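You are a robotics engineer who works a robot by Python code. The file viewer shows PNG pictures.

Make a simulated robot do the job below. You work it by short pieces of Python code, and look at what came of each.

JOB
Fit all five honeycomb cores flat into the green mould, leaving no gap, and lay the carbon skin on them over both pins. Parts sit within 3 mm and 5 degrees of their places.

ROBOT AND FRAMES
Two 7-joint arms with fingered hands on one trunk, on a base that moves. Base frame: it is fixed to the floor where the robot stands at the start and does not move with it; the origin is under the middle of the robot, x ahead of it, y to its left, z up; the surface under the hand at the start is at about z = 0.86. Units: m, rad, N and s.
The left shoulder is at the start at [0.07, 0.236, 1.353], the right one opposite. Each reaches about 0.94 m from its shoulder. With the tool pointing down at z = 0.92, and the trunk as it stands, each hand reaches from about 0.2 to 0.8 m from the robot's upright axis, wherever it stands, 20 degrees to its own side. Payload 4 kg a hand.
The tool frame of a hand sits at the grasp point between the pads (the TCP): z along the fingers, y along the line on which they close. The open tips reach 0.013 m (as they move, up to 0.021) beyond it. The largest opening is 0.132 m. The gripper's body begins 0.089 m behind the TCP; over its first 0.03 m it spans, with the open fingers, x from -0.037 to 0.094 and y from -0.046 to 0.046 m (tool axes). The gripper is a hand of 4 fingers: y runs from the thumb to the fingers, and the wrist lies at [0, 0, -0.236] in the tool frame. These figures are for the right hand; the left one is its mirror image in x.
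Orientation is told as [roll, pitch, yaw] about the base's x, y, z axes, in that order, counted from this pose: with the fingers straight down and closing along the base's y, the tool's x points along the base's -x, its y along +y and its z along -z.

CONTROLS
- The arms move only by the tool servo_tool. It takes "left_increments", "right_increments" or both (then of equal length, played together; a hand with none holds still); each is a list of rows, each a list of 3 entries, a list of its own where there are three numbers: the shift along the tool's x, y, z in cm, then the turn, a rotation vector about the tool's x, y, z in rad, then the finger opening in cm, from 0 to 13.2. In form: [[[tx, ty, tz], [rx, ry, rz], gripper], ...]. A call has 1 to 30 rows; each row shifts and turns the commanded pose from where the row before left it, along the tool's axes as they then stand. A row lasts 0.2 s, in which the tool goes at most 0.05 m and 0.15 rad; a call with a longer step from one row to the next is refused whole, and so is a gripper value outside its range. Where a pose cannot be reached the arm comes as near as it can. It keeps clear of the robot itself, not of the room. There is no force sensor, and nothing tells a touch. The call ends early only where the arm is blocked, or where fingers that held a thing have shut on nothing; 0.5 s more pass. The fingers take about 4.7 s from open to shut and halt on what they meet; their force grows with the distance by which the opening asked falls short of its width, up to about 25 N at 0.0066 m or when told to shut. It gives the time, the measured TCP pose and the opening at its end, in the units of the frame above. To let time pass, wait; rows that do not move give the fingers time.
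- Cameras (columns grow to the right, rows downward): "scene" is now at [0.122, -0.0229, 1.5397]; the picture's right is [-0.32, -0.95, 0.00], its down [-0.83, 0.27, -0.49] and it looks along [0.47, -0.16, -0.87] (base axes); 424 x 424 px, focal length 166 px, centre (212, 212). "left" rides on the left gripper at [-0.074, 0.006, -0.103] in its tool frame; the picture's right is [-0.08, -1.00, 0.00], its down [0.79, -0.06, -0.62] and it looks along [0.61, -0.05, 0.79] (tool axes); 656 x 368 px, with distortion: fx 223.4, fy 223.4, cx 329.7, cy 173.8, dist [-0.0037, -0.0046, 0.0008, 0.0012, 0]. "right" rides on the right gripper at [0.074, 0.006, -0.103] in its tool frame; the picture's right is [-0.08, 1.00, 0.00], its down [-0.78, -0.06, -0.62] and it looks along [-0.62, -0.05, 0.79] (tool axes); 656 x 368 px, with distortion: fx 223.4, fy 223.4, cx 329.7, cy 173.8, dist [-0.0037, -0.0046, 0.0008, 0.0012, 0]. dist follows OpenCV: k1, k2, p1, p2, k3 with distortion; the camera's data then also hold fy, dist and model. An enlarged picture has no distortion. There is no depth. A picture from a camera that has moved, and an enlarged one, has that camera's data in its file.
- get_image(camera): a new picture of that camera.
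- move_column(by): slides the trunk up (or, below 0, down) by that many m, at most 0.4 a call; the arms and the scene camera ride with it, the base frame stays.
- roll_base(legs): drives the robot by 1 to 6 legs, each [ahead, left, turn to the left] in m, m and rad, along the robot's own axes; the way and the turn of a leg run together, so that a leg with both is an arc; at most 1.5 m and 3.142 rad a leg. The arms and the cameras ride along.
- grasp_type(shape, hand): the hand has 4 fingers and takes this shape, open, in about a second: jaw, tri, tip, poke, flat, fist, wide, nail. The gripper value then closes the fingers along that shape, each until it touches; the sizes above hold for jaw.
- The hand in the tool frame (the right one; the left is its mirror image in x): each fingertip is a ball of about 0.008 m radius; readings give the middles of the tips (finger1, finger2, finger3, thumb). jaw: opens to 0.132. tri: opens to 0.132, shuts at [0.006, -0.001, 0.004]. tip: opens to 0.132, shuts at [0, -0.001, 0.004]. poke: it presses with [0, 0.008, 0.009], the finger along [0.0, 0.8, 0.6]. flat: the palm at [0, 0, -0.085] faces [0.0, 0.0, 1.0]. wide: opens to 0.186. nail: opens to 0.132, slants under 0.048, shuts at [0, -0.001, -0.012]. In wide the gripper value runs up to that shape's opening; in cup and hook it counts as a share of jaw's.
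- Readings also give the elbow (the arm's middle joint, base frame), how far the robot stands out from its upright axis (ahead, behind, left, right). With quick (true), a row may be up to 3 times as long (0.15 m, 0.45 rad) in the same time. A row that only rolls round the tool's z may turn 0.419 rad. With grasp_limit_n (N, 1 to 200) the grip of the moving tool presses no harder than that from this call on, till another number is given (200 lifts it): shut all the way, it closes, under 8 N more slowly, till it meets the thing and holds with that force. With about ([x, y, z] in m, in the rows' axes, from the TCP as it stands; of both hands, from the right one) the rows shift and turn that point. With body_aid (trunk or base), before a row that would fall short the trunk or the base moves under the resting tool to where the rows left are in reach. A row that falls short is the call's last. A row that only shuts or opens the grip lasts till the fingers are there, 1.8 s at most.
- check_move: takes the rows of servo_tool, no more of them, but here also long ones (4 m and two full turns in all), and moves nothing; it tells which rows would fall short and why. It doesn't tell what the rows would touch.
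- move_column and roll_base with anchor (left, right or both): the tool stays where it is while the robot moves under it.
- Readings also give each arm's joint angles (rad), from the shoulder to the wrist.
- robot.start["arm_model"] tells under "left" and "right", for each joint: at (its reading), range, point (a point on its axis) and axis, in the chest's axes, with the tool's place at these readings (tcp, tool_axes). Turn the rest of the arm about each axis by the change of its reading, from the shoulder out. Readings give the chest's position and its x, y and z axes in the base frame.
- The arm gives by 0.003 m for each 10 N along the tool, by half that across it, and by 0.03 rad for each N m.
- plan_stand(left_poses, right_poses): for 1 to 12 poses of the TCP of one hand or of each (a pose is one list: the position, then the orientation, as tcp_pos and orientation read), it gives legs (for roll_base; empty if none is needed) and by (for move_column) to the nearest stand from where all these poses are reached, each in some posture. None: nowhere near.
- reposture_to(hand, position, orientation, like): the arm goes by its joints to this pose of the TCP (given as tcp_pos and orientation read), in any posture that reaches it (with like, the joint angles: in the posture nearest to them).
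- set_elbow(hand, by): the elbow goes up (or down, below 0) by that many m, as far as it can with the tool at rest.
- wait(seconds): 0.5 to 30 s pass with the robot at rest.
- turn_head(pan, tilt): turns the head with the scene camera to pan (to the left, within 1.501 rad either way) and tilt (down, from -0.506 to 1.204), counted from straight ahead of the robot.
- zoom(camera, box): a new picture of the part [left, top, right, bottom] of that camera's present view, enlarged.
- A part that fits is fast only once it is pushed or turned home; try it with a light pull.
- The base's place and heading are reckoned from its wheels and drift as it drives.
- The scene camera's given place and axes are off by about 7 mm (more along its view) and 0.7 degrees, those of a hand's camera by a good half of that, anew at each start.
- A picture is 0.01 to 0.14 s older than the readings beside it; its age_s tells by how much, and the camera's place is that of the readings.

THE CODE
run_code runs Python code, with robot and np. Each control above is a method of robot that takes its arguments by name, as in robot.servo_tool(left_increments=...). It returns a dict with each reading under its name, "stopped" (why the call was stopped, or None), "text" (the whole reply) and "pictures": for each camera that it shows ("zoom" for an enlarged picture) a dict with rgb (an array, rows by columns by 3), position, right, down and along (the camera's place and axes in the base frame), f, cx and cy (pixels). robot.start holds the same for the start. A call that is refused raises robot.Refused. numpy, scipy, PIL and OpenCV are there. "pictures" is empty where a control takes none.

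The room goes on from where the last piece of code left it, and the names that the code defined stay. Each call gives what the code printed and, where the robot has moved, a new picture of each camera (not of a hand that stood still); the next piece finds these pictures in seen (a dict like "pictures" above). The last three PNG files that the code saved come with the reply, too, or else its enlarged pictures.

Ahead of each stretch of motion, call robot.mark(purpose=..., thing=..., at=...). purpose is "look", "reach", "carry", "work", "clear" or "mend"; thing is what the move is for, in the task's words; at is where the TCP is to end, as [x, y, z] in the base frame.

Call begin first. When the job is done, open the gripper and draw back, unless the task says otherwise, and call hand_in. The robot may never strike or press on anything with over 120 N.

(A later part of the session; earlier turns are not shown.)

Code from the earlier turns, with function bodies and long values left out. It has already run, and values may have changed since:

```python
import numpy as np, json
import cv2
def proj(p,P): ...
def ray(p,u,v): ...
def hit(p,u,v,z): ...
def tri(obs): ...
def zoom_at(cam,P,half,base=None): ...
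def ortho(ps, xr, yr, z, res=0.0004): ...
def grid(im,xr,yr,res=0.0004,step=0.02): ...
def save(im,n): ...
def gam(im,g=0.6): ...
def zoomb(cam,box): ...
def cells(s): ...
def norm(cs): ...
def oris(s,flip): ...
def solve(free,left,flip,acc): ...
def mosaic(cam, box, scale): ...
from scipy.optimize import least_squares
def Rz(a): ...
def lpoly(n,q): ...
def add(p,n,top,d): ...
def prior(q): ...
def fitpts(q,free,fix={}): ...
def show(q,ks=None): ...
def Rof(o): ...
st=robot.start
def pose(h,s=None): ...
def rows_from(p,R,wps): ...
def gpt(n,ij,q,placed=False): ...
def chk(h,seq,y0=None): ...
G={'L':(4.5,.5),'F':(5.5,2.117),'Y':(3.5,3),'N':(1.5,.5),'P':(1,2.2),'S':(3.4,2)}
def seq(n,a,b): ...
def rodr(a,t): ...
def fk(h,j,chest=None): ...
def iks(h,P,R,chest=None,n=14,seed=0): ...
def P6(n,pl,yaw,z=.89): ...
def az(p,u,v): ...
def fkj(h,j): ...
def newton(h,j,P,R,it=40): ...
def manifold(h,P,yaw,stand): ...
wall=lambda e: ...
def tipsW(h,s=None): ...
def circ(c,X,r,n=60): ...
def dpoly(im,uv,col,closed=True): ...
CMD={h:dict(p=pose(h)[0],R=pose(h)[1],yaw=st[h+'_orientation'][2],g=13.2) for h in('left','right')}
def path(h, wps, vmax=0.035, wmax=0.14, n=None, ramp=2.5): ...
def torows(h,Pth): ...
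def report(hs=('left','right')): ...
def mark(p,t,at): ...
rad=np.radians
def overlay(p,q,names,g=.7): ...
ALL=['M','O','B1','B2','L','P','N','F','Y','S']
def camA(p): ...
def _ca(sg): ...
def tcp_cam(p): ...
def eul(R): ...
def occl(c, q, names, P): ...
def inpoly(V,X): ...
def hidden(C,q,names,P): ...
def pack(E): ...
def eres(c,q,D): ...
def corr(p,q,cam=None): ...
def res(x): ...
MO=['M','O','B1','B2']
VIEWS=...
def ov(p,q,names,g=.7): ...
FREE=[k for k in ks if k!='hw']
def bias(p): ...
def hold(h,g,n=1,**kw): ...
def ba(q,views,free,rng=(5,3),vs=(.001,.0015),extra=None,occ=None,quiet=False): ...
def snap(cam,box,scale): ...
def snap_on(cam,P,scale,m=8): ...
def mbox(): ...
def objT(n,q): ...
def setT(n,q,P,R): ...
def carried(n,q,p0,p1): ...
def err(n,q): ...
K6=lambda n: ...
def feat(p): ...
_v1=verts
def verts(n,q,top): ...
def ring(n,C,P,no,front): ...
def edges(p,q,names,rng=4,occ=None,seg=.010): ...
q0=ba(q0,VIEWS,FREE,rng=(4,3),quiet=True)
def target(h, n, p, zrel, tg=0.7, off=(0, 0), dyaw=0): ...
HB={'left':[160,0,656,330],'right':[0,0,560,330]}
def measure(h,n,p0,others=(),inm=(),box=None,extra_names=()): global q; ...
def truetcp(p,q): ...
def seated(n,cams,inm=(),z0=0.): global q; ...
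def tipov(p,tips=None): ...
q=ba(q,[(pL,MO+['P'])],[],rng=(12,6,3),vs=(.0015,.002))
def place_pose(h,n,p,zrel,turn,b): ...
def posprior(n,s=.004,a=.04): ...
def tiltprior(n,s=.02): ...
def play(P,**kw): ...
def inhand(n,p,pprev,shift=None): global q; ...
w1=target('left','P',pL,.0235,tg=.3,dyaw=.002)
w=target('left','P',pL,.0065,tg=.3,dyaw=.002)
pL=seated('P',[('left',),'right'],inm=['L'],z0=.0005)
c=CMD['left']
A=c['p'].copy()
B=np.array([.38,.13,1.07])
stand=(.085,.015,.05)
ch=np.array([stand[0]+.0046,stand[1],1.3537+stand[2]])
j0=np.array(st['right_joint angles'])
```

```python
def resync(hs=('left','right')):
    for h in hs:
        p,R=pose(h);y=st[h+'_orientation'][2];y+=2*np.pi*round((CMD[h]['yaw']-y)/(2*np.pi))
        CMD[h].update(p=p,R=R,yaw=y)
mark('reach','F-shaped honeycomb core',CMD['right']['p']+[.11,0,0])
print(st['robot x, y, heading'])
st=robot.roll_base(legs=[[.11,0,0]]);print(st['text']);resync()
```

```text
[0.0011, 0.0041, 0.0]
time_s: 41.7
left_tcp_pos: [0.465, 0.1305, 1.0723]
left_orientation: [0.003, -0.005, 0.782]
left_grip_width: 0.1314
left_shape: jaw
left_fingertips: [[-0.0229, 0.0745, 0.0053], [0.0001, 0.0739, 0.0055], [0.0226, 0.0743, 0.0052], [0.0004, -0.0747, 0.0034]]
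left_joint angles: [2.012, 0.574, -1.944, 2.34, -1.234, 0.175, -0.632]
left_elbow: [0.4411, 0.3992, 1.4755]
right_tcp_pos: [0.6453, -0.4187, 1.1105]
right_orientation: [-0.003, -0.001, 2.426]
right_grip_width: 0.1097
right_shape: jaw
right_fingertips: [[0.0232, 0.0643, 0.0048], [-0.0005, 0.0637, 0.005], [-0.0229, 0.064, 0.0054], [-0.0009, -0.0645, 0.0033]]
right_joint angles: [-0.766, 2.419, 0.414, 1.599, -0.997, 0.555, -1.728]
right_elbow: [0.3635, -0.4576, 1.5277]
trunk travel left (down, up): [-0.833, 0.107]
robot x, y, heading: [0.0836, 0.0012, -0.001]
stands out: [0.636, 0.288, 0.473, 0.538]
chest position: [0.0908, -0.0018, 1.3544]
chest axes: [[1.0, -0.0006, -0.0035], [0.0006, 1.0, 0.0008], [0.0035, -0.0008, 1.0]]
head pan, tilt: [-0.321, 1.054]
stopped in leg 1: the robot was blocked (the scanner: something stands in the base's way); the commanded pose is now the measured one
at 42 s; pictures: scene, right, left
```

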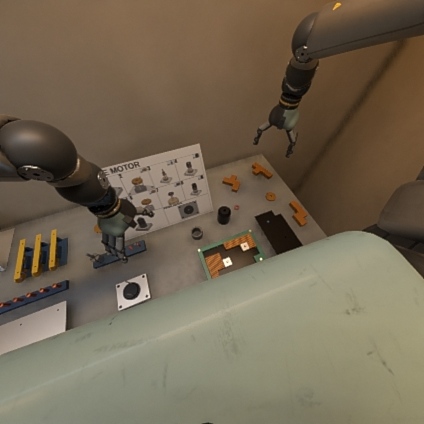

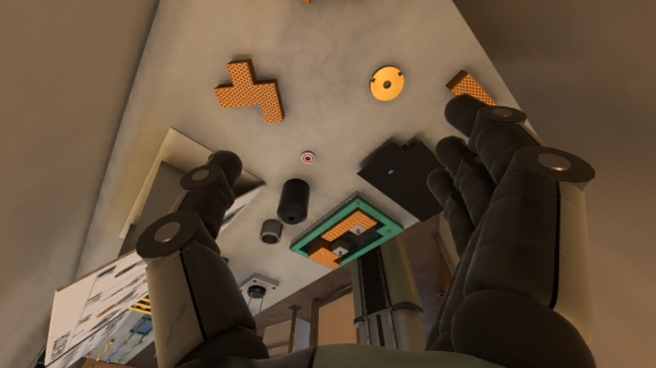

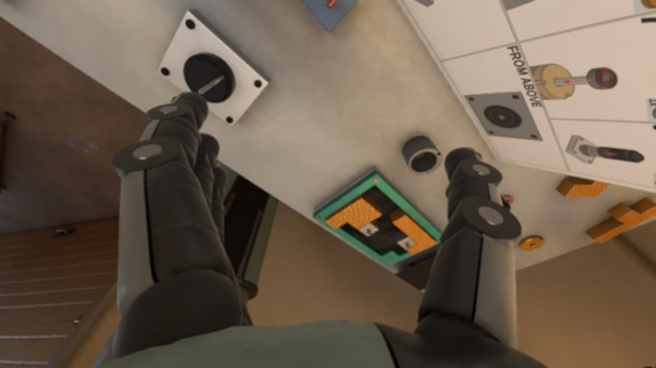

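```python
m=mosaic('left',[0,150,420,368],3);save(gam(m['rgb'],.5),'a.png')
m4=mosaic('right',[280,150,480,350],4);save(gam(m4['rgb'],.5),'b.png')
np.set_printoptions(precision=2)
for stand in[(.086,0,-.08),(.086,0,-.15),(.085,-.12,0),(.085,-.16,0),(.085,-.16,-.05),(.085,-.2,0)]:
    o=sorted(manifold('right',[*gpt('Y',G['Y'],q),.88],203.1,stand),key=lambda a:a[1][4]);print(stand,len(o))
    for e,j in o[::2]: print('    ',e,j)
np.set_printoptions(precision=4)
```

```text
(0.086, 0, -0.08) 9
     [ 0.47 -0.38  1.23] [ 1.43  0.53 -1.54  0.33 -1.44  0.    2.54]
     [ 0.47 -0.39  1.24] [ 1.46  0.56 -1.74  0.45 -1.4   0.16  2.65]
     [ 0.46 -0.4   1.25] [ 1.52  0.58 -1.93  0.55 -1.32  0.3   2.76]
     [ 0.46 -0.4   1.26] [ 1.58  0.59 -2.12  0.65 -1.23  0.43  2.88]
     [ 0.46 -0.41  1.27] [ 1.61  0.59 -2.21  0.7  -1.17  0.49  2.94]
(0.086, 0, -0.15) 5
     [ 0.46 -0.41  1.22] [ 1.67  0.62 -1.99  0.66 -1.41  0.33  2.79]
     [ 0.45 -0.41  1.23] [ 1.7   0.62 -2.09  0.71 -1.36  0.4   2.84]
     [ 0.45 -0.41  1.25] [ 1.77  0.61 -2.28  0.8  -1.25  0.53  2.95]
(0.085, -0.12, 0) 15
     [ 0.45 -0.48  1.21] [ 1.04  0.41 -0.56  0.52 -1.44 -0.89  2.53]
     [ 0.45 -0.48  1.21] [ 1.01  0.4  -0.45  0.53 -1.43 -0.98  2.49]
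     [ 0.46 -0.48  1.23] [ 1.12  0.44 -0.88  0.54 -1.43 -0.61  2.64]
     [ 0.46 -0.48  1.24] [ 1.17  0.46 -1.1   0.56 -1.41 -0.42  2.72]
     [ 0.46 -0.49  1.25] [ 1.23  0.48 -1.31  0.61 -1.37 -0.25  2.8 ]
     [ 0.46 -0.49  1.27] [ 1.29  0.49 -1.52  0.66 -1.32 -0.08  2.89]
     [ 0.48 -0.49  1.33] [ 1.56  0.45 -2.33  0.91 -0.92  0.43 -2.94]
     [ 0.48 -0.48  1.35] [ 1.62  0.42 -2.51  0.96 -0.77  0.51 -2.8 ]
(0.085, -0.16, 0) 10
     [ 0.46 -0.51  1.23] [ 1.12  0.42 -0.97  0.62 -1.44 -0.56  2.78]
     [ 0.46 -0.51  1.24] [ 1.18  0.44 -1.18  0.65 -1.41 -0.38  2.85]
     [ 0.47 -0.52  1.26] [ 1.24  0.45 -1.39  0.69 -1.36 -0.21  2.93]
     [ 0.48 -0.51  1.32] [ 1.53  0.42 -2.21  0.92 -1.    0.35 -2.93]
     [ 0.48 -0.51  1.34] [ 1.59  0.39 -2.4   0.98 -0.86  0.44 -2.8 ]
(0.085, -0.16, -0.05) 5
     [ 0.48 -0.53  1.3 ] [ 1.59  0.48 -2.1   1.   -1.14  0.29 -2.97]
     [ 0.48 -0.53  1.32] [ 1.67  0.45 -2.29  1.05 -1.    0.4  -2.86]
     [ 0.48 -0.51  1.33] [ 1.74  0.41 -2.47  1.1  -0.85  0.49 -2.74]
(0.085, -0.2, 0) 8
     [ 0.47 -0.54  1.23] [ 1.14  0.37 -1.06  0.66 -1.44 -0.5   2.89]
     [ 0.47 -0.54  1.25] [ 1.2   0.39 -1.27  0.7  -1.4  -0.33  2.97]
     [ 0.49 -0.54  1.32] [ 1.53  0.37 -2.2   0.94 -1.01  0.32 -2.86]
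     [ 0.49 -0.53  1.34] [ 1.59  0.34 -2.38  1.   -0.87  0.42 -2.73]
at 42 s; pictures: a.png, b.png
```

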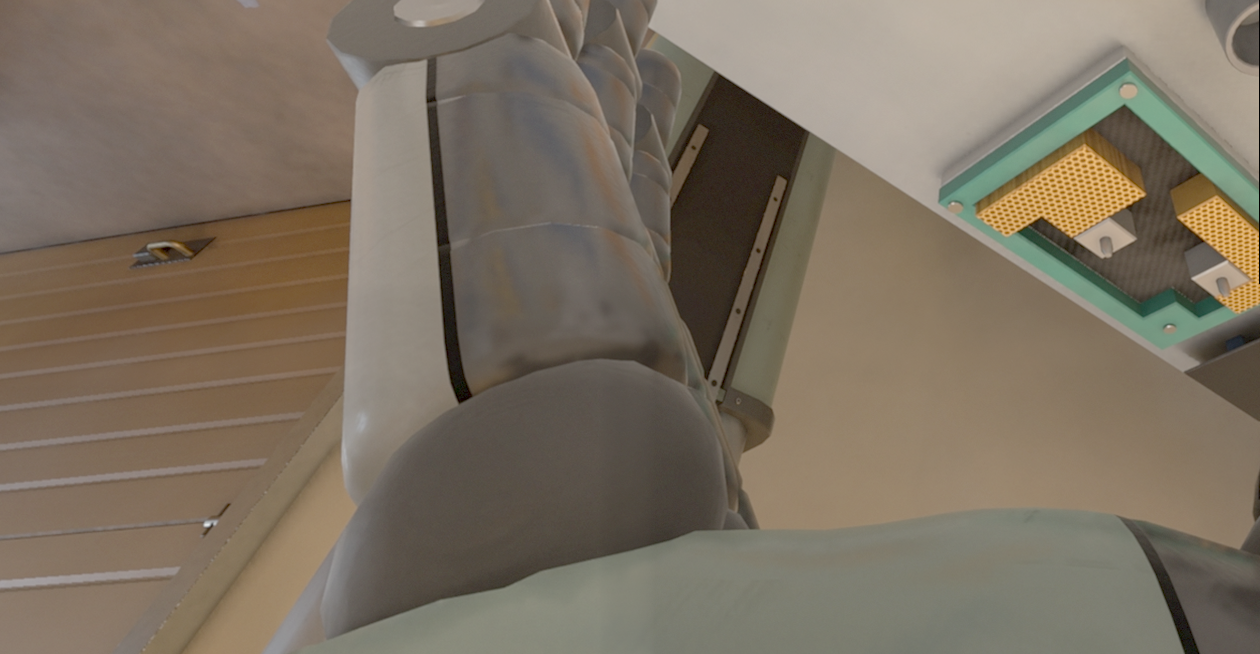

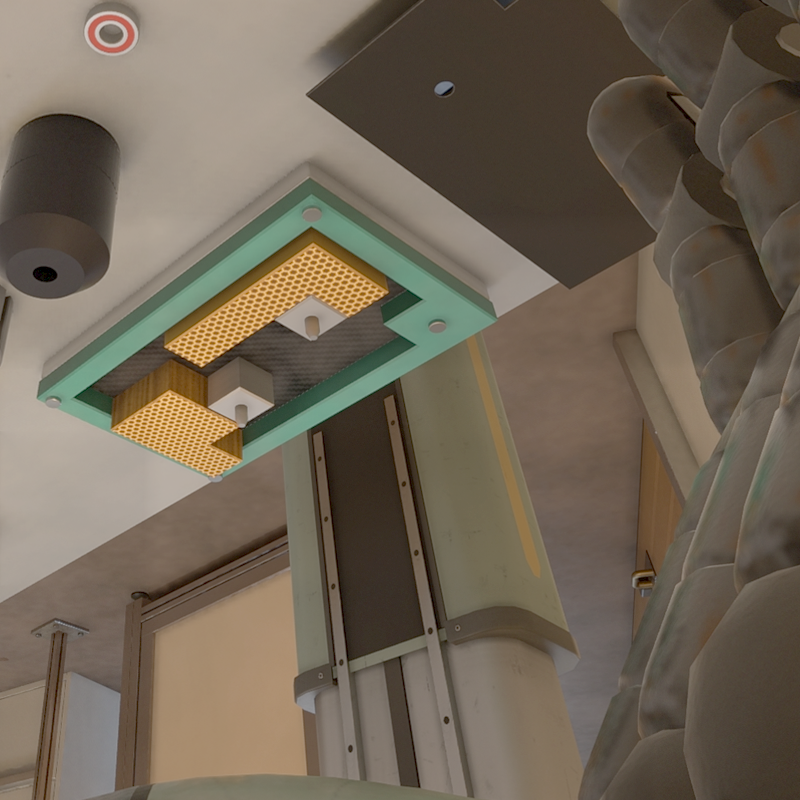

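```python
c4=corr(m4,q)
for uv in[(637,250),(636,330)]:print('floor line',hit(c4,*uv,0))
for P in ([.78,-.236,.95],[.85,-.236,.95],[.78,-.1,.95],[.85,-.1,.95],[.85,.1,.95],[.85,.3,.95],[.85,-.45,.95],[.85,-.6,.95],[.78,-.7,.95]):
    print(P,robot.plan_stand(right_poses=[P+[0,0,0]])['text'].replace('\n',' '))
```

```text
floor line [-0.8843 -0.1177  0.    ]
floor line [-1.1217  0.0127  0.    ]
[0.78, -0.236, 0.95] legs: [[0.075, -0.075, 0.0]] by: -0.1
[0.85, -0.236, 0.95] legs: [[0.15, -0.075, 0.0]] by: -0.1
[0.78, -0.1, 0.95] legs: [[0.15, -0.075, 0.0]] by: 0.0
[0.85, -0.1, 0.95] legs: [[0.15, -0.075, 0.0], [0.0, 0.0, 0.262]] by: 0.0
[0.85, 0.1, 0.95] legs: [[0.0, -0.075, 0.0], [0.0, 0.0, 1.047]] by: -0.1
[0.85, 0.3, 0.95] legs: [[0.075, 0.6, 0.0], [0.0, 0.0, 0.262]] by: -0.1
[0.85, -0.45, 0.95] legs: [[0.15, -0.075, 0.0]] by: -0.1
[0.85, -0.6, 0.95] legs: [[0.15, -0.15, 0.0], [0.0, 0.0, 0.262]] by: 0.0
[0.78, -0.7, 0.95] legs: [[0.15, -0.15, 0.0], [0.0, 0.0, 0.262]] by: 0.0
at 42 s; pictures: scene
```

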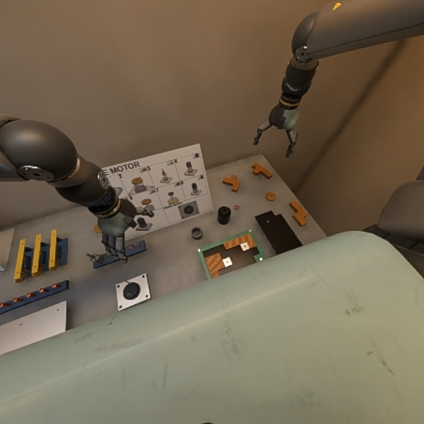

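```python
B=np.r_[gpt('F',G['F'],q)+[0,-.02],1.07]
mark('reach','F-shaped honeycomb core',B)
st=robot.move_column(by=.05);print(st['stopped'],st['chest position'])
try:
    st=robot.reposture_to(hand='right',position=[float(x) for x in B],orientation=[0,0,float(q['Ft'])],like=[1.82,.65,-2.12,1.35,-1.22,.3,-1.76]);print(st['text'])
except robot.Refused as e: print('refused',e)
resync()
```

```text
None [0.0914, -0.0007, 1.405]
time_s: 49.0
left_tcp_pos: [0.4649, 0.13, 1.1224]
left_orientation: [0.003, -0.005, 0.782]
left_grip_width: 0.1314
left_shape: jaw
left_fingertips: [[-0.0229, 0.0745, 0.0053], [0.0001, 0.0739, 0.0055], [0.0226, 0.0743, 0.0052], [0.0002, -0.0765, 0.0034]]
left_joint angles: [2.011, 0.576, -1.941, 2.342, -1.236, 0.176, -0.63]
left_elbow: [0.4399, 0.3991, 1.5235]
right_tcp_pos: [0.6986, -0.3113, 1.0696]
right_orientation: [0.001, 0.002, 2.437]
right_grip_width: 0.1096
right_shape: jaw
right_fingertips: [[0.0234, 0.0632, 0.0052], [-0.0003, 0.0625, 0.0047], [-0.0229, 0.064, 0.0054], [-0.0009, -0.0645, 0.0033]]
right_joint angles: [1.824, 0.658, -2.087, 1.372, -1.251, 0.26, -1.731]
right_elbow: [0.4446, -0.4277, 1.4594]
trunk travel left (down, up): [-0.883, 0.057]
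robot x, y, heading: [0.0836, 0.0012, -0.001]
stands out: [0.691, 0.288, 0.474, 0.51]
chest position: [0.0923, -0.0004, 1.4029]
chest axes: [[1.0, -0.0006, -0.0038], [0.0006, 1.0, 0.0005], [0.0038, -0.0005, 1.0]]
head pan, tilt: [-0.321, 1.054]
at 49 s; pictures: scene, right, left
```

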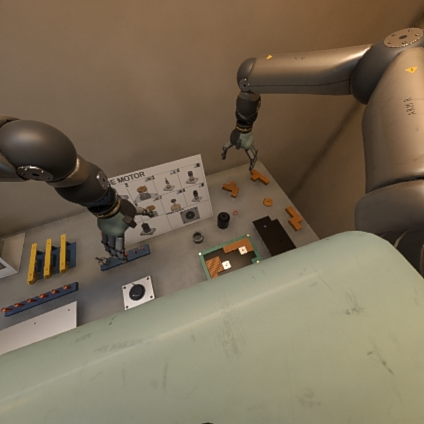

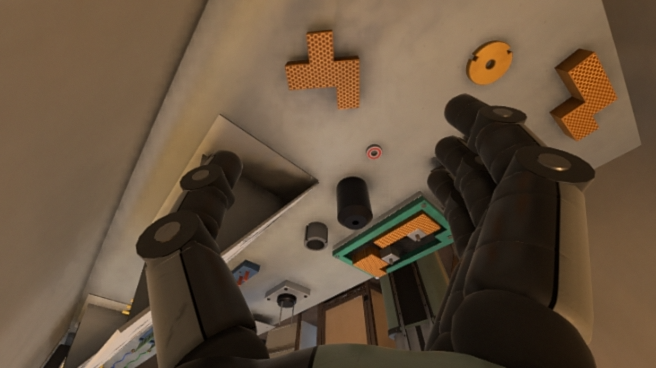

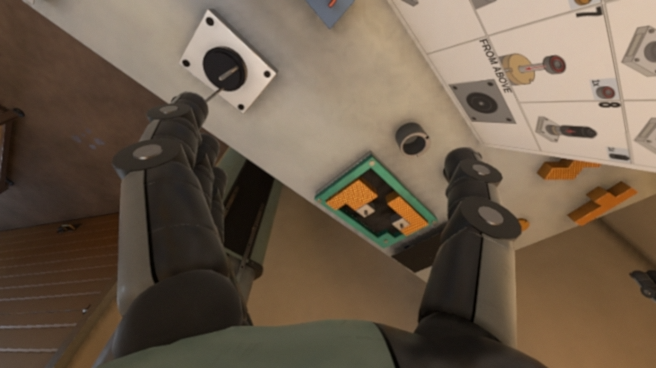

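```python
def moved(q,d,c=(.45,-.25)):
    qq=dict(q);R=Rz(d[2])[:2,:2]
    for n in 'MLPNFYS':
        p=R@(np.array([q[n+'x'],q[n+'y']])-c)+c+d[:2];qq[n+'x'],qq[n+'y']=p;qq[n+'t']=q[n+'t']+d[2]
    return qq
def register(views,occ,rngs=(14,8,4,4)):
    global q
    tot=np.zeros(3)
    for r in rngs:
        D=[pack(edges(p,q,ns,r,occ)) for p,ns in views];C=[corr(p,q) for p,_ in views]
        s=least_squares(lambda d:np.r_[np.concatenate([eres(c,moved(q,d),x) for c,x in zip(C,D)]),d/.01],np.zeros(3),loss='cauchy',f_scale=max(1,r/4),x_scale=.001)
        q=moved(q,s.x);tot+=s.x
    print('frame shift',tot,'med',np.median(np.abs(s.fun)),len(s.fun))
vS=snap('scene',[185,155,315,285],6);vR=snap('right',[260,10,630,290],3);vL=snap_on('left',mbox(),5)
VV_=[(vS,MO+list('FNYS')),(vR,MO+list('FN')),(vL,MO)]
register(VV_,ALL)
q=ba(q,VV_,['Fx','Fy','Ft'],rng=(5,3),occ=ALL,extra=posprior('F'))
save(ov(vS,q,ALL),'a.png');save(ov(vR,q,MO+list('FN')),'b.png')
```

```text
frame shift [-0.0014 -0.0002 -0.0021] med 0.7283128485221864 507
S31 204 med 0.34 {'M': 18, 'O': 40, 'B1': 8, 'B2': 8, 'F': 28, 'N': 28, 'Y': 30, 'S': 44} [ 0.4 -0.5  0.5  1.2 -0.1 -0.9]
R32 187 med 0.33 {'M': 52, 'O': 58, 'B1': 8, 'B2': 8, 'F': 30, 'N': 31} [-0.5  0.2 -0.4  0.9 -1.  -1.3]
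L33 122 med 0.20 {'M': 53, 'O': 56, 'B1': 8, 'B2': 5} [-0.6 -0.8 -0.6 -0.3 -0.2 -1. ]
Fx 0.7062±0.0002; Fy -0.2981±0.0003; Ft 2.4383±0.0032
at 49 s; pictures: a.png, b.png
```

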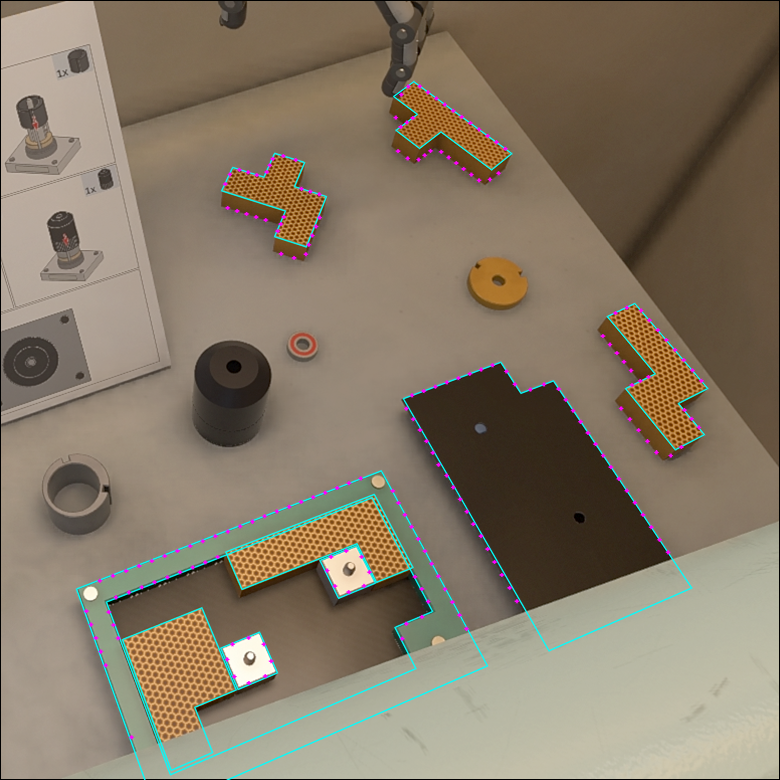

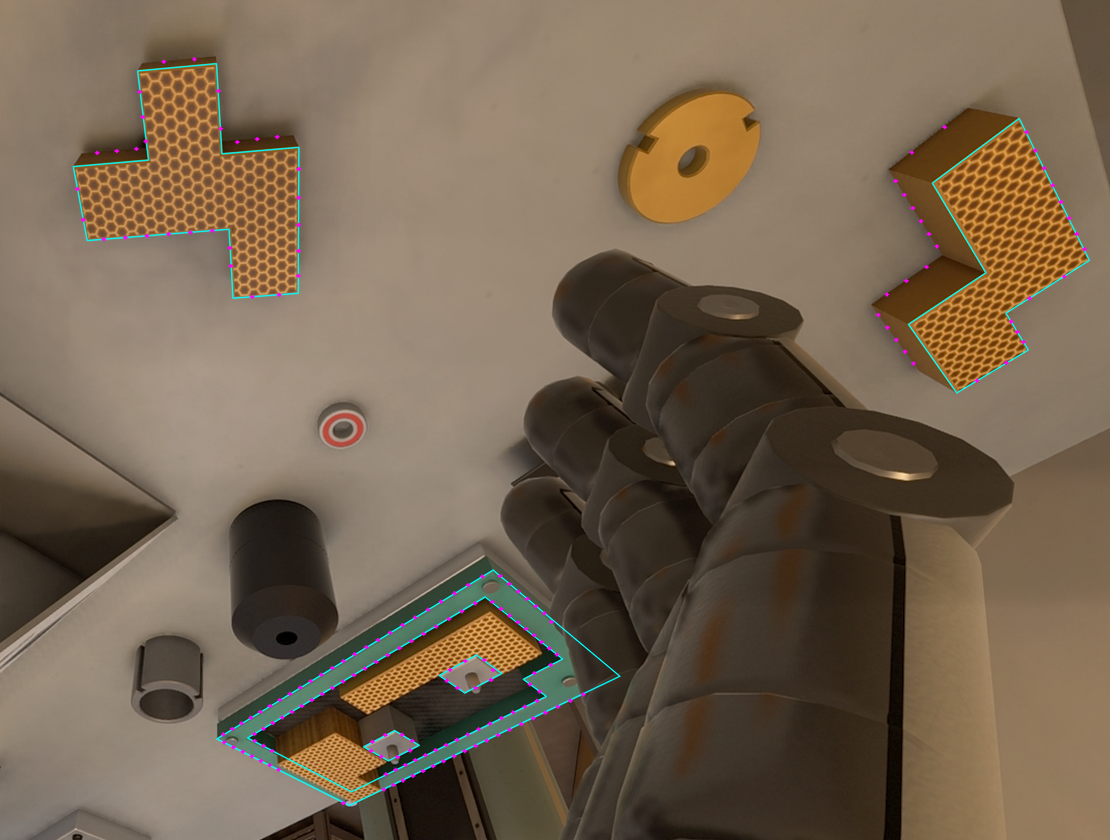

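```python
B=np.r_[gpt('F',G['F'],q),.908]
mark('reach','F-shaped honeycomb core',np.r_[B[:2],.881])
def look_part(h,n,box,ref=()):
    global q
    p=snap(h,box,3)
    q=ba(q,[(p,[n]+list(ref))],[],rng=(14,6,3),vs=(.002,.002),occ=ALL);T,R=truetcp(p,q)
    d=R.T@(np.r_[gpt(n,G[n],q),verts(n,q,1)[0,2]]-T);dy=(eul(R)[2]-q[n+'t']+np.pi/4)%(np.pi/2)-np.pi/4
    print('true',T,'bias',T-CMD[h]['p'],'eul',eul(R),'grip point in tool frame',d,'dyaw %.4f'%dy)
    im=ov(p,q,[n]+list(ref));c=corr(p,q)
    for X in np.array(st[h+'_fingertips']): dpoly(im,circ(c,T+R@X,.008),(0,255,0))
    save(im,'a.png');return p,T-CMD[h]['p'],d,dy
if play({'right':path('right',[(B+[0,0,.03],q['Ft'],10.4),(B,q['Ft'],10.3)])}):
    pR,b,d,dy=look_part('right','F',[160,0,520,330])
```

```text
t 50.9 stopped None chest [0.0924, -0.0001, 1.403]
right tcp [0.6967, -0.2894, 0.9075] cmd [ 0.6974 -0.2907  0.908 ] ori [0.001, -0.002, 2.438] yawcmd 2.438 w 0.1037 
  j [1.504, 0.531, -2.117, 1.164, -1.011, 0.162, -1.742] elbow [0.4679, -0.3871, 1.3657] wall 0.422 
  tips [[0.0238, 0.0597, 0.0048], [0.0005, 0.0598, 0.004], [-0.0221, 0.0604, 0.0051], [0.001, -0.0611, 0.0029]]
R34 24 med 0.22 {'F': 24} [ 0.3  0.9 -1.5  0.4 -0.1  0.1]

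true [ 0.6973 -0.2886  0.9073] bias [-0.0002  0.0021 -0.0007] eul [ 0.003  -0.0018  2.4365] grip point in tool frame [0.0015 0.0014 0.0243] dyaw -0.0018
at 51 s; pictures: scene, right, a.png
```

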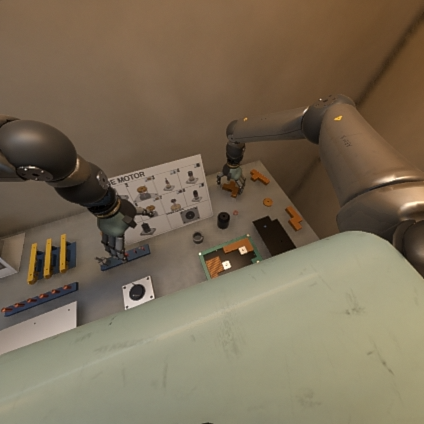

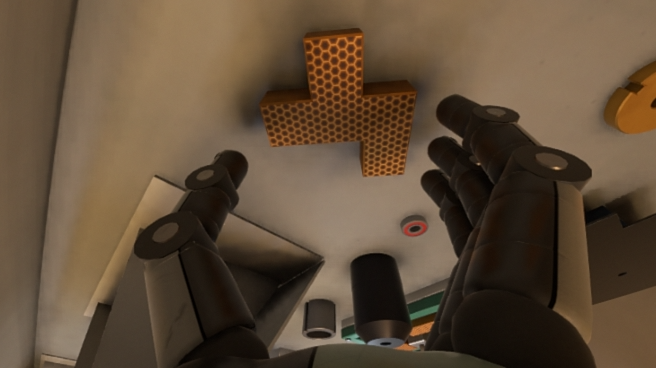

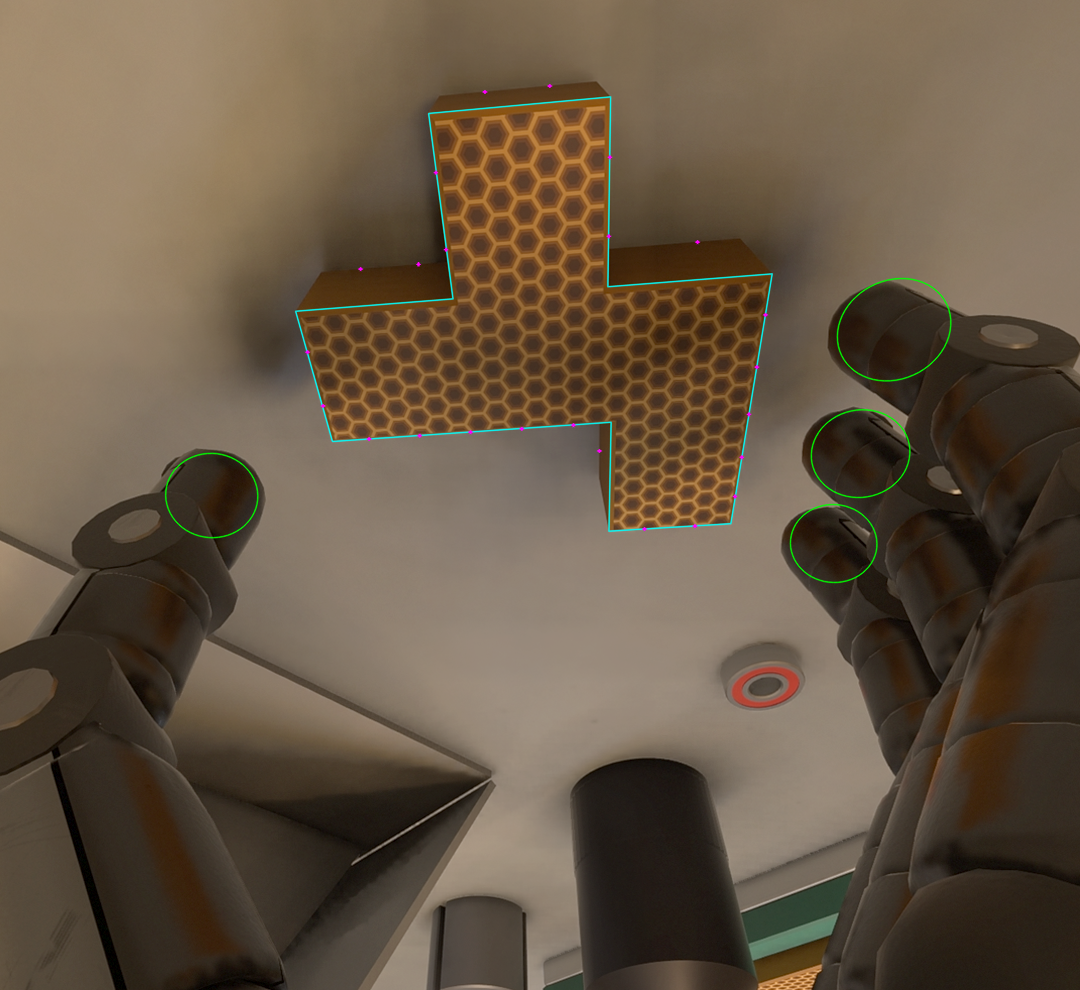

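```python
def descend(h,n,b,dy,depth,g,tilt=(0,0,0),side=0.):
    c=CMD[h];B=np.r_[gpt(n,G[n],q),verts(n,q,1)[0,2]-depth]-b+side*c['R'][:,1]
    return play({h:path(h,[(B,c['yaw']-dy,g,tilt)],vmax=.012,ramp=2)})
descend('right','F',b,dy,.0014,10.0,side=.001)
pR,b,d,dy=look_part('right','F',[160,0,520,330])
if abs(d[0])<.0015 and abs(d[1])<.003 and -.004<d[2]<0.0003:
    hold('right',0,grasp_limit_n=12)
    p2=snap('right',[160,0,520,330],3);inhand('F',p2,pR);save(ov(p2,q,['F']),'b.png')
```

```text
t 52.3 stopped None chest [0.0924, -0.0001, 1.4029]
right tcp [0.6974, -0.2921, 0.8826] cmd [ 0.697  -0.2935  0.8823] ori [0.001, -0.002, 2.438] yawcmd 2.440 w 0.1002 
  j [1.454, 0.508, -2.126, 1.105, -0.97, 0.166, -1.761] elbow [0.4696, -0.3814, 1.3484] wall 0.428 
  tips [[0.0231, 0.0576, 0.0048], [0.0005, 0.058, 0.0053], [-0.0231, 0.0577, 0.0053], [0.0005, -0.0588, 0.0039]]
R35 22 med 0.35 {'F': 22} [ 1.1  1.  -1.1  0.3  0.1  0.3]

true [ 0.697  -0.2917  0.8826] bias [-0.      0.0018  0.0004] eul [ 0.0025 -0.0015  2.4382] grip point in tool frame [-0.0003 -0.0011 -0.0003] dyaw -0.0001
t 53.8 stopped None chest [0.0925, -0.0001, 1.4029]
right tcp [0.6975, -0.292, 0.8826] cmd [ 0.697  -0.2935  0.8823] ori [0.001, -0.002, 2.438] yawcmd 2.440 w 0.0819 
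  j [1.454, 0.51, -2.126, 1.105, -0.97, 0.166, -1.761] elbow [0.4696, -0.3814, 1.3484] wall 0.428 
  tips [[0.0229, 0.0481, 0.0044], [0.0006, 0.0485, 0.005], [-0.0229, 0.0477, 0.0052], [0.0005, -0.0533, 0.0028]]
inhand 26 0.6929851604937831 [ 0.7076 -0.2965  2.4419]
at 54 s; pictures: scene, right, a.png, b.png
```

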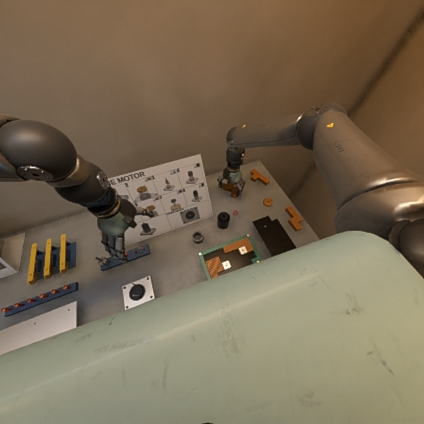

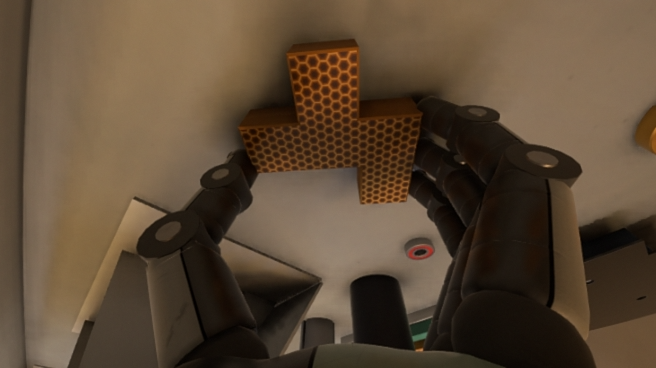

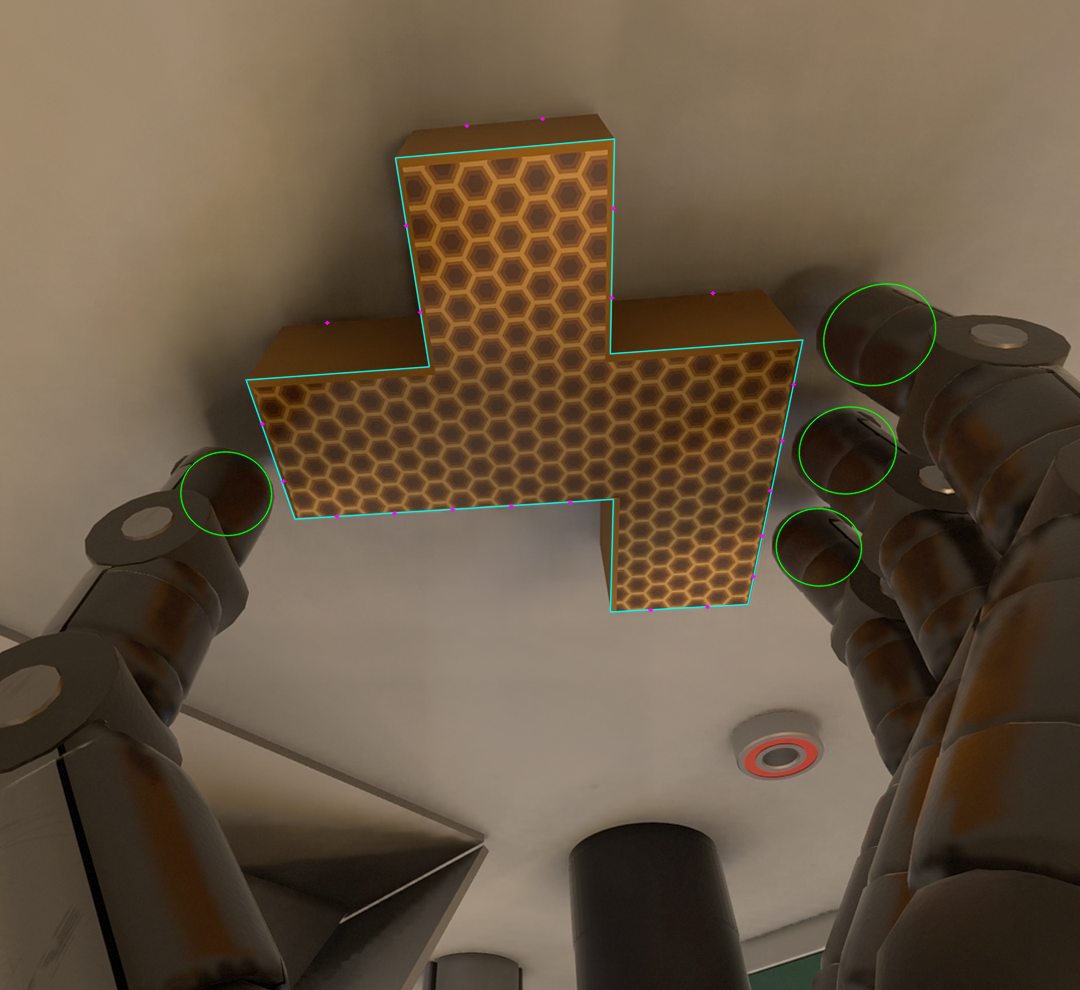

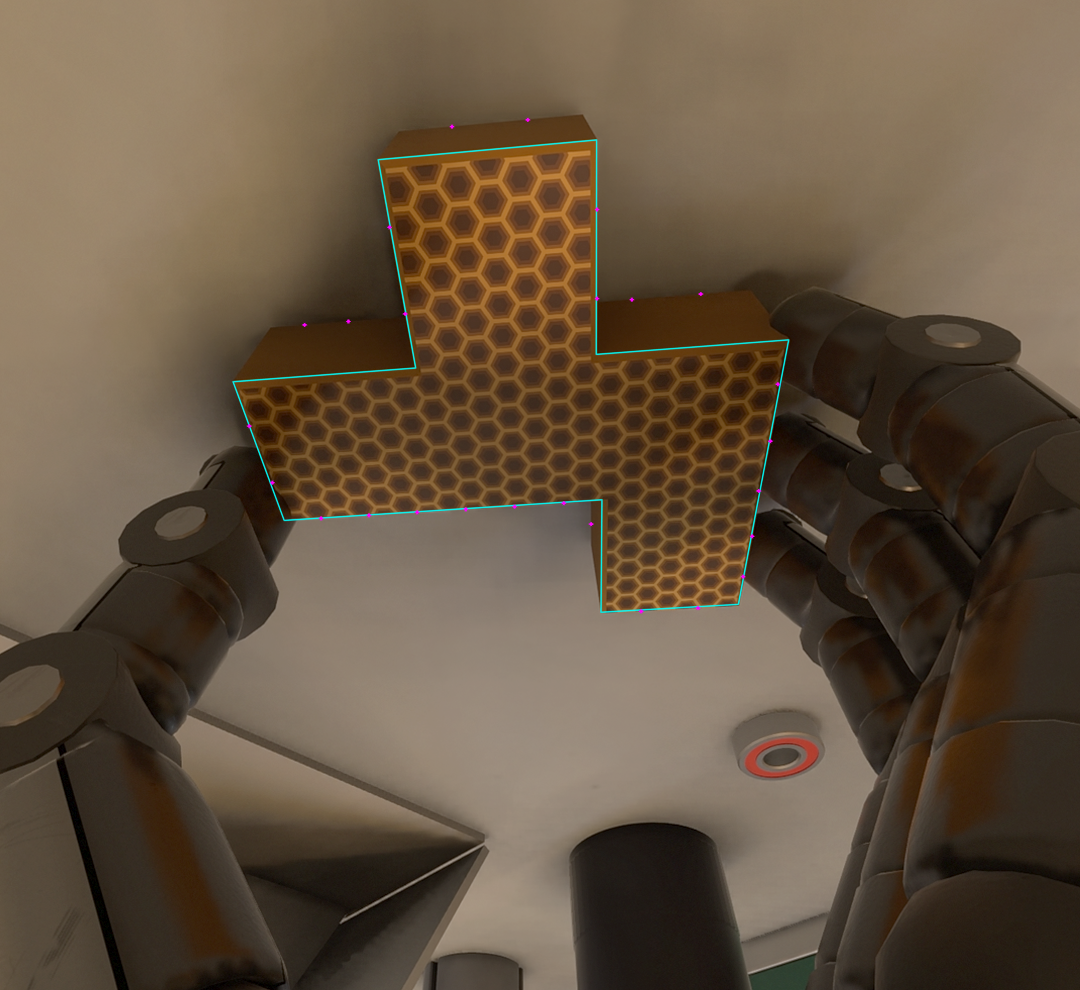

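```python
T,R=truetcp(p2,q);c=corr(p2,q)
for uv,x0 in(((952,335),.0335),((1020,345),.0325),((180,522),.0125),((120,545),.0115)):
    o=R.T@(c['position']-T);dd=R.T@ray(c,*uv);print('knuckle',o+dd*(x0-o[0])/dd[0])
B,y1=place_pose('right','F',p2,.027,-2.38,np.array([-.0005,.001,.0005]));print(B,y1)
c=CMD['right'];A=c['p'].copy();y0=c['yaw']
mark('carry','F-shaped honeycomb core',B)
HB['right']=[60,0,600,330]
if play({'right':path('right',[(A+[-.003,0,.035],y0-.04,0),([.52,-.305,.975],(y0+y1)/2,0),(B+[.003,-.003,.018],y1+.04,0),(B,y1,0)],vmax=.028)}):
    P_,R_=objT('F',q);setT('F',q,P_,R_)
    pR=measure('right','F',p2,['left'],inm=['L','P'])
```

```text
knuckle [ 0.0335  0.0542 -0.0188]
knuckle [ 0.0325  0.0617 -0.0208]
knuckle [ 0.0125 -0.0539 -0.0202]
knuckle [ 0.0115 -0.0621 -0.0237]
[ 0.3482 -0.2169  0.9223] 0.05565087048825035
t 59.2 stopped None chest [0.09, -0.0008, 1.4038]
right tcp [0.3474, -0.2164, 0.9246] cmd [ 0.3482 -0.2169  0.9223] ori [0.002, 0.0, 0.056] yawcmd 0.056 w 0.0812 
  j [1.279, 0.888, -2.012, 2.396, -1.22, -0.609, 1.384] elbow [0.3845, -0.4861, 1.3209] wall 0.296 
  tips [[0.0229, 0.0481, 0.0044], [0.0006, 0.0485, 0.005], [-0.0229, 0.0477, 0.0052], [-0.0003, -0.054, 0.0028]]
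R37 65 med 0.26 {'M': 15, 'O': 25, 'B1': 0, 'B2': 2, 'F': 23} [ 2.6  1.2 -2.   1.   0.8 -0.9]
L38 112 med 0.22 {'M': 44, 'O': 49, 'B1': 8, 'B2': 2, 'F': 9} [-0.4 -1.3 -0.9  0.3  0.6 -1.3]
Fx 0.3374±0.0001; Fy -0.2206±0.0002; Fz 0.9013±0.0002; Fa -0.0078±0.0052; Fb 0.0135±0.0090; Ft 0.0560±0.0023
F off (mm, mould axes) [ 0.62 -0.94 26.76] yaw -0.0015 tilt -0.0078 0.0135 bottom corners z [25.8 26.  26.4 26.9 27.3 27.1 27.5 27.3 26.9 26.6]
true tcp [ 0.3487 -0.2163  0.9225] minus cmd [0.0004 0.0006 0.0002]
at 59 s; pictures: scene, right, a.png, b.png
```

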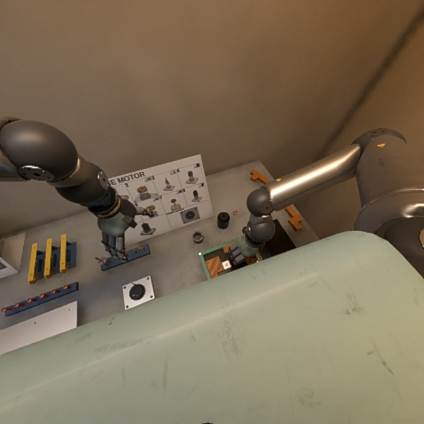

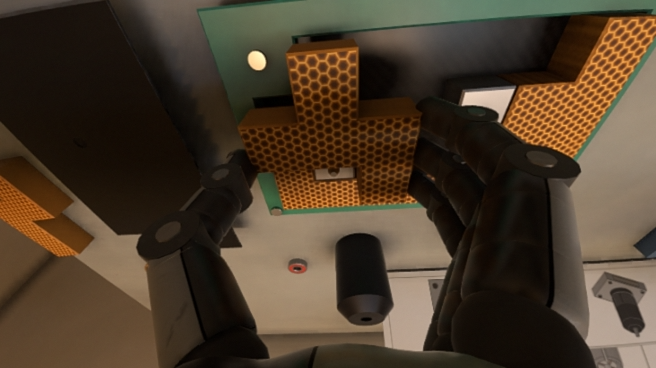

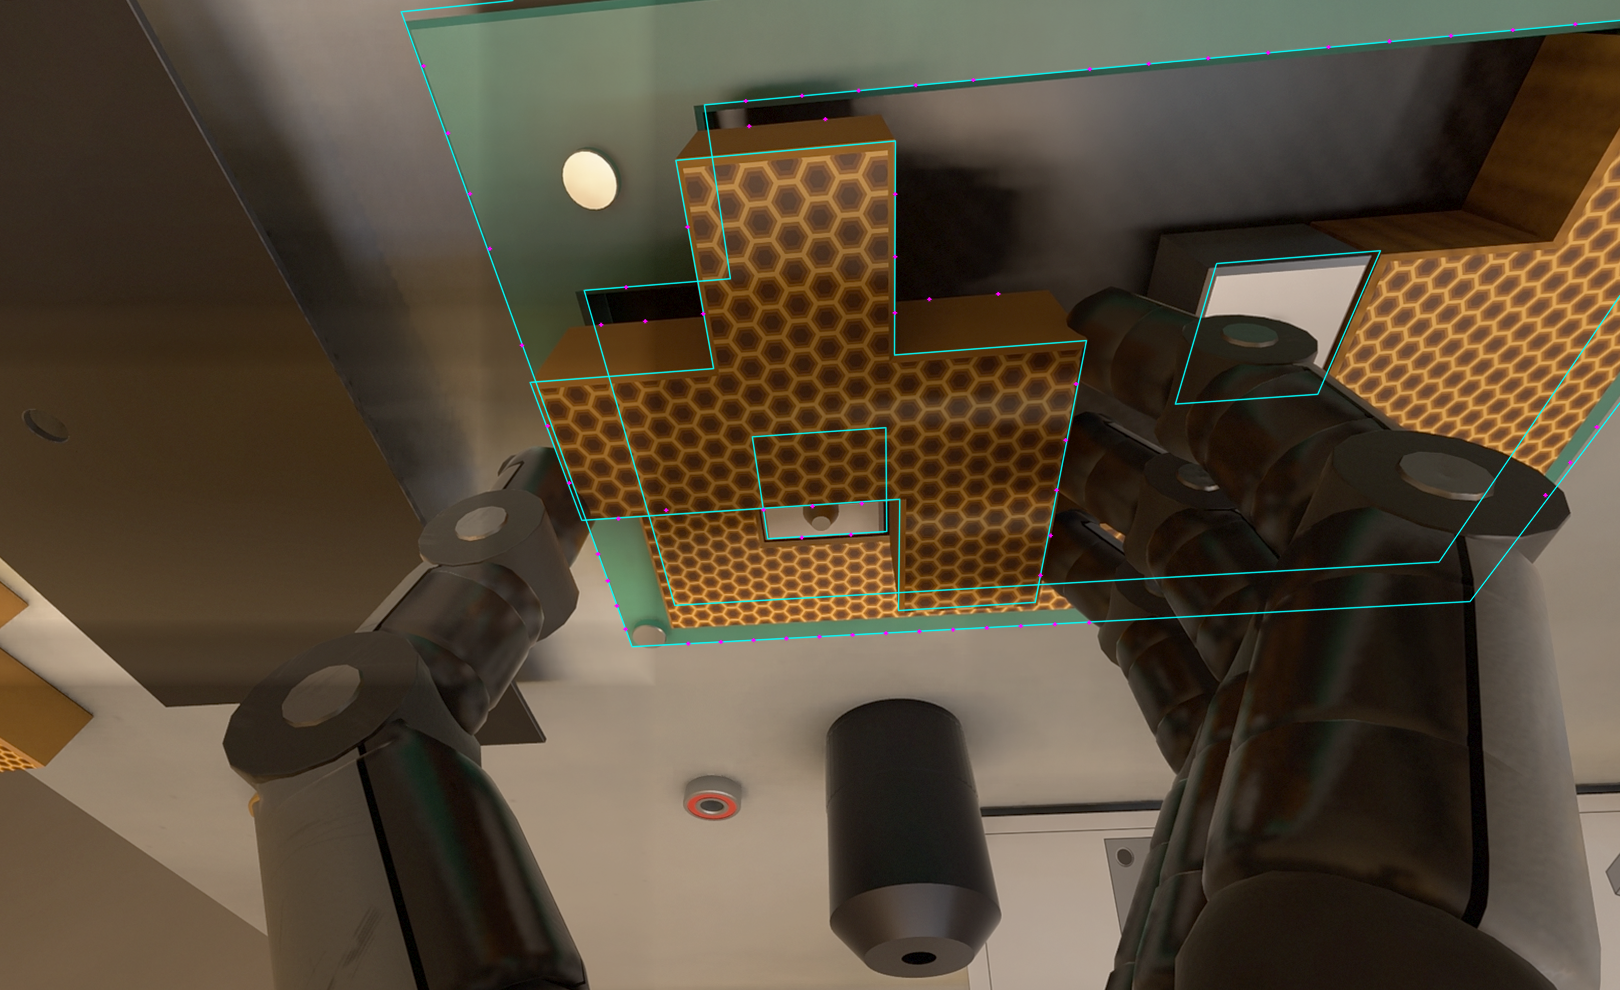

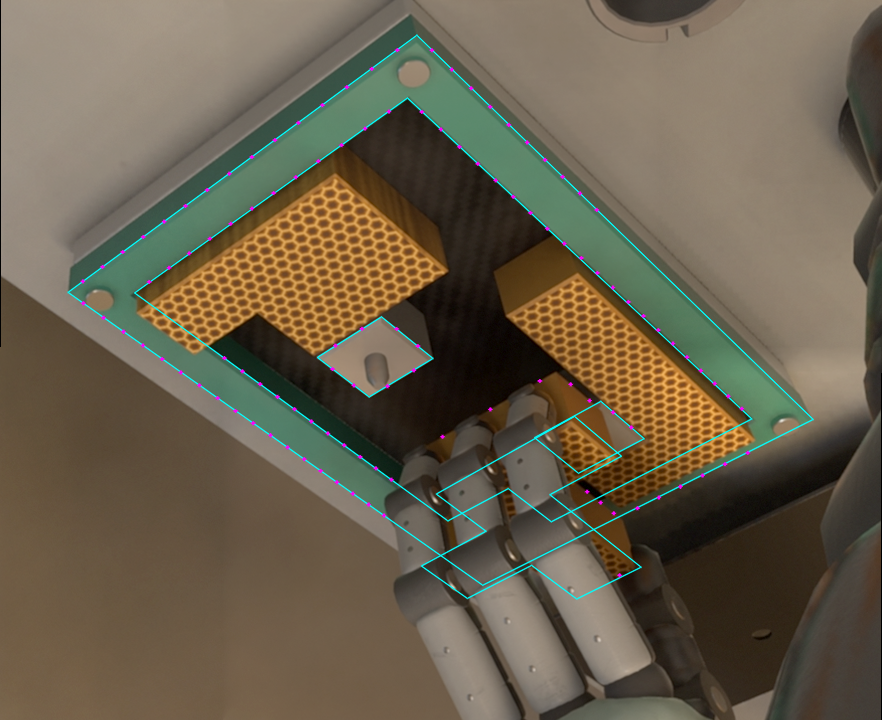

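```python
from scipy.special import erf
def verts(n,q,top):
    if top!=2: return _v1(n,q,top)
    c=q['ch'];return _v1(n,dict(q,e=q['e']+c,h=q['h']+c,eM=q['eM']+c,eO=q['eO']-c,hw=q['hw']+c,eB=q['eB']+c,hb=q['hb']+c),1)
def ring(n,C,P,no,front):
    d=C-P;steep=abs(d@no)<d[2]
    if n=='S': return 0 if front else 1
    if n=='M': return 2 if (front and not steep) else 1
    if n in('B1','B2','O'): return 2 if (not front and not steep) else 1
    return 0 if front else (1 if steep else 2)
_e1=edges
def edges(p,q,names,rng=4,occ=None,seg=.010):
    E=_e1(p,q,names,rng,occ,seg);c=corr(p,q);out=[]
    if '_s' not in p: p['_s']=np.sqrt(p['rgb'].astype(np.float32)+4)
    A=np.stack([c['right'],c['down'],c['along']],1);VV={n:(verts(n,q,1),verts(n,q,2)) for n in names}
    for e in E:
        n,top,k,k2,uv=e
        if n not in MO or top==2: out.append(e);continue
        r=[]
        for V in VV[n]:
            V=(V-c['position'])@A;N=np.cross(V[k],V[k2]);N/=np.hypot(*N[:2]);r.append(N@[uv[0]-c['cx'],uv[1]-c['cy'],c['f']])
        nn=N[:2];dl=r[0]-r[1]      # ring 2 lies dl along nn from ring 1
        if abs(dl)<3.5: out.append(e);continue
        t=np.array([-nn[1],nn[0]]);o=np.arange(-abs(dl)-4,abs(dl)+4,.5);S=uv+np.linspace(-10,10,21)[:,None,None]*t+o[None,:,None]*nn-.5
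        pr=cv2.remap(p['_s'],S[...,0].astype(np.float32),S[...,1].astype(np.float32),cv2.INTER_LINEAR,borderMode=cv2.BORDER_REPLICATE).mean(0)**2
        cost=[]
        for other in(dl,-dl):
            cc=[]
            for sh in(-.4,0,.4):
                X=np.c_[np.ones(len(o)),erf((o-sh)/1.3),erf((o-other)/1.3)];keep=np.abs(o)>2.2;cc.append(np.linalg.lstsq(X[keep],pr[keep],rcond=None)[1].sum())
            cost.append(min(cc))
        if cost[0]<.6*cost[1]: out.append(e)
        elif cost[1]<.6*cost[0]: out.append((n,2,k,k2,uv))
    return out
q0['ch']=.0012
q1=ba(q0,VIEWS,FREE+['ch'],rng=(10,10))
```

```text
S0 255 med 0.40 {'M': 63, 'O': 67, 'B1': 8, 'B2': 8, 'P': 23, 'N': 28, 'S': 58} [ 0.  -0.1  0.  -0.1 -0.1  0.2]
L0 180 med 0.33 {'M': 63, 'O': 45, 'B1': 8, 'B2': 8, 'P': 24, 'S': 32} [ 0.1  0.7  0.   0.4  0.5 -0.2]
R0 91 med 0.33 {'N': 23, 'F': 25, 'S': 23, 'Y': 20} [ 0.2 -0.2 -0.6  0.3 -0.2  0.5]
S1 317 med 0.30 {'M': 61, 'O': 66, 'B1': 8, 'B2': 8, 'L': 11, 'P': 23, 'N': 28, 'F': 25, 'Y': 29, 'S': 58} [ 0.  -0.1 -0.  -0.1 -0.1 -0.2]
L1 121 med 0.26 {'M': 34, 'O': 39, 'B1': 5, 'B2': 8, 'L': 22, 'P': 13} [-0.2 -0.8 -0.2 -0.1  0.  -0.3]
R1 241 med 0.43 {'M': 66, 'O': 51, 'B1': 8, 'B2': 8, 'F': 27, 'N': 28, 'S': 53} [ 0.3  0.4  0.5  0.8  0.1 -0.3]
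L2 25 med 0.32 {'L': 25, 'P': 0} [ 0.   0.2  1.1 -0.1 -0.1 -0. ]
L4 108 med 0.35 {'M': 36, 'O': 40, 'B1': 5, 'B2': 3, 'P': 24} [-0.5 -0.2 -0.8 -0.9  0.2 -0.3]
e 0.0006±0.0001; eM 0.0006±0.0002; eO 0.0170±0.0002; eB 0.0006±0.0002; eS 0.0007±0.0002; zt 0.8609±0.0023; h 0.0217±0.0006; zS 0.8874±0.0023; zf 0.8740±0.0023; hb 0.0222±0.0004; Mx 0.3497±0.0005; My -0.1591±0.0006; Mt 0.0607±0.0024; Lx 0.4809±0.0007; Ly 0.0260±0.0007; Lt 3.2987±0.0048; Px 0.3237±0.0007; Py 0.0922±0.0007; Pt 1.6393±0.0081; Nx 0.4592±0.0010; Ny -0.5338±0.0011; Nt -1.4329±0.0069; Fx 0.7073±0.0009; Fy -0.2977±0.0009; Ft 2.4374±0.0098; Yx 0.7392±0.0015; Yy -0.4653±0.0014; Yt 1.9739±0.0220; Sx 0.3828±0.0008; Sy -0.3830±0.0007; St 1.6289±0.0039; scene0 0.0020±0.0022; scene1 -0.0016±0.0022; scene2 0.0038±0.0024; scene3 0.0053±0.0028; scene4 0.0022±0.0029; scene5 -0.0021±0.0023; left0 -0.0029±0.0007; left1 0.0023±0.0015; left2 0.0018±0.0018; left3 0.0012±0.0015; left4 -0.0043±0.0021; left5 0.0040±0.0020; right0 -0.0042±0.0012; right1 0.0008±0.0015; right2 0.0039±0.0019; right3 -0.0055±0.0022; right4 -0.0000±0.0025; right5 -0.0015±0.0022; ch 0.0011±0.0003
at 59 s; pictures: none, as the robot has not moved
```

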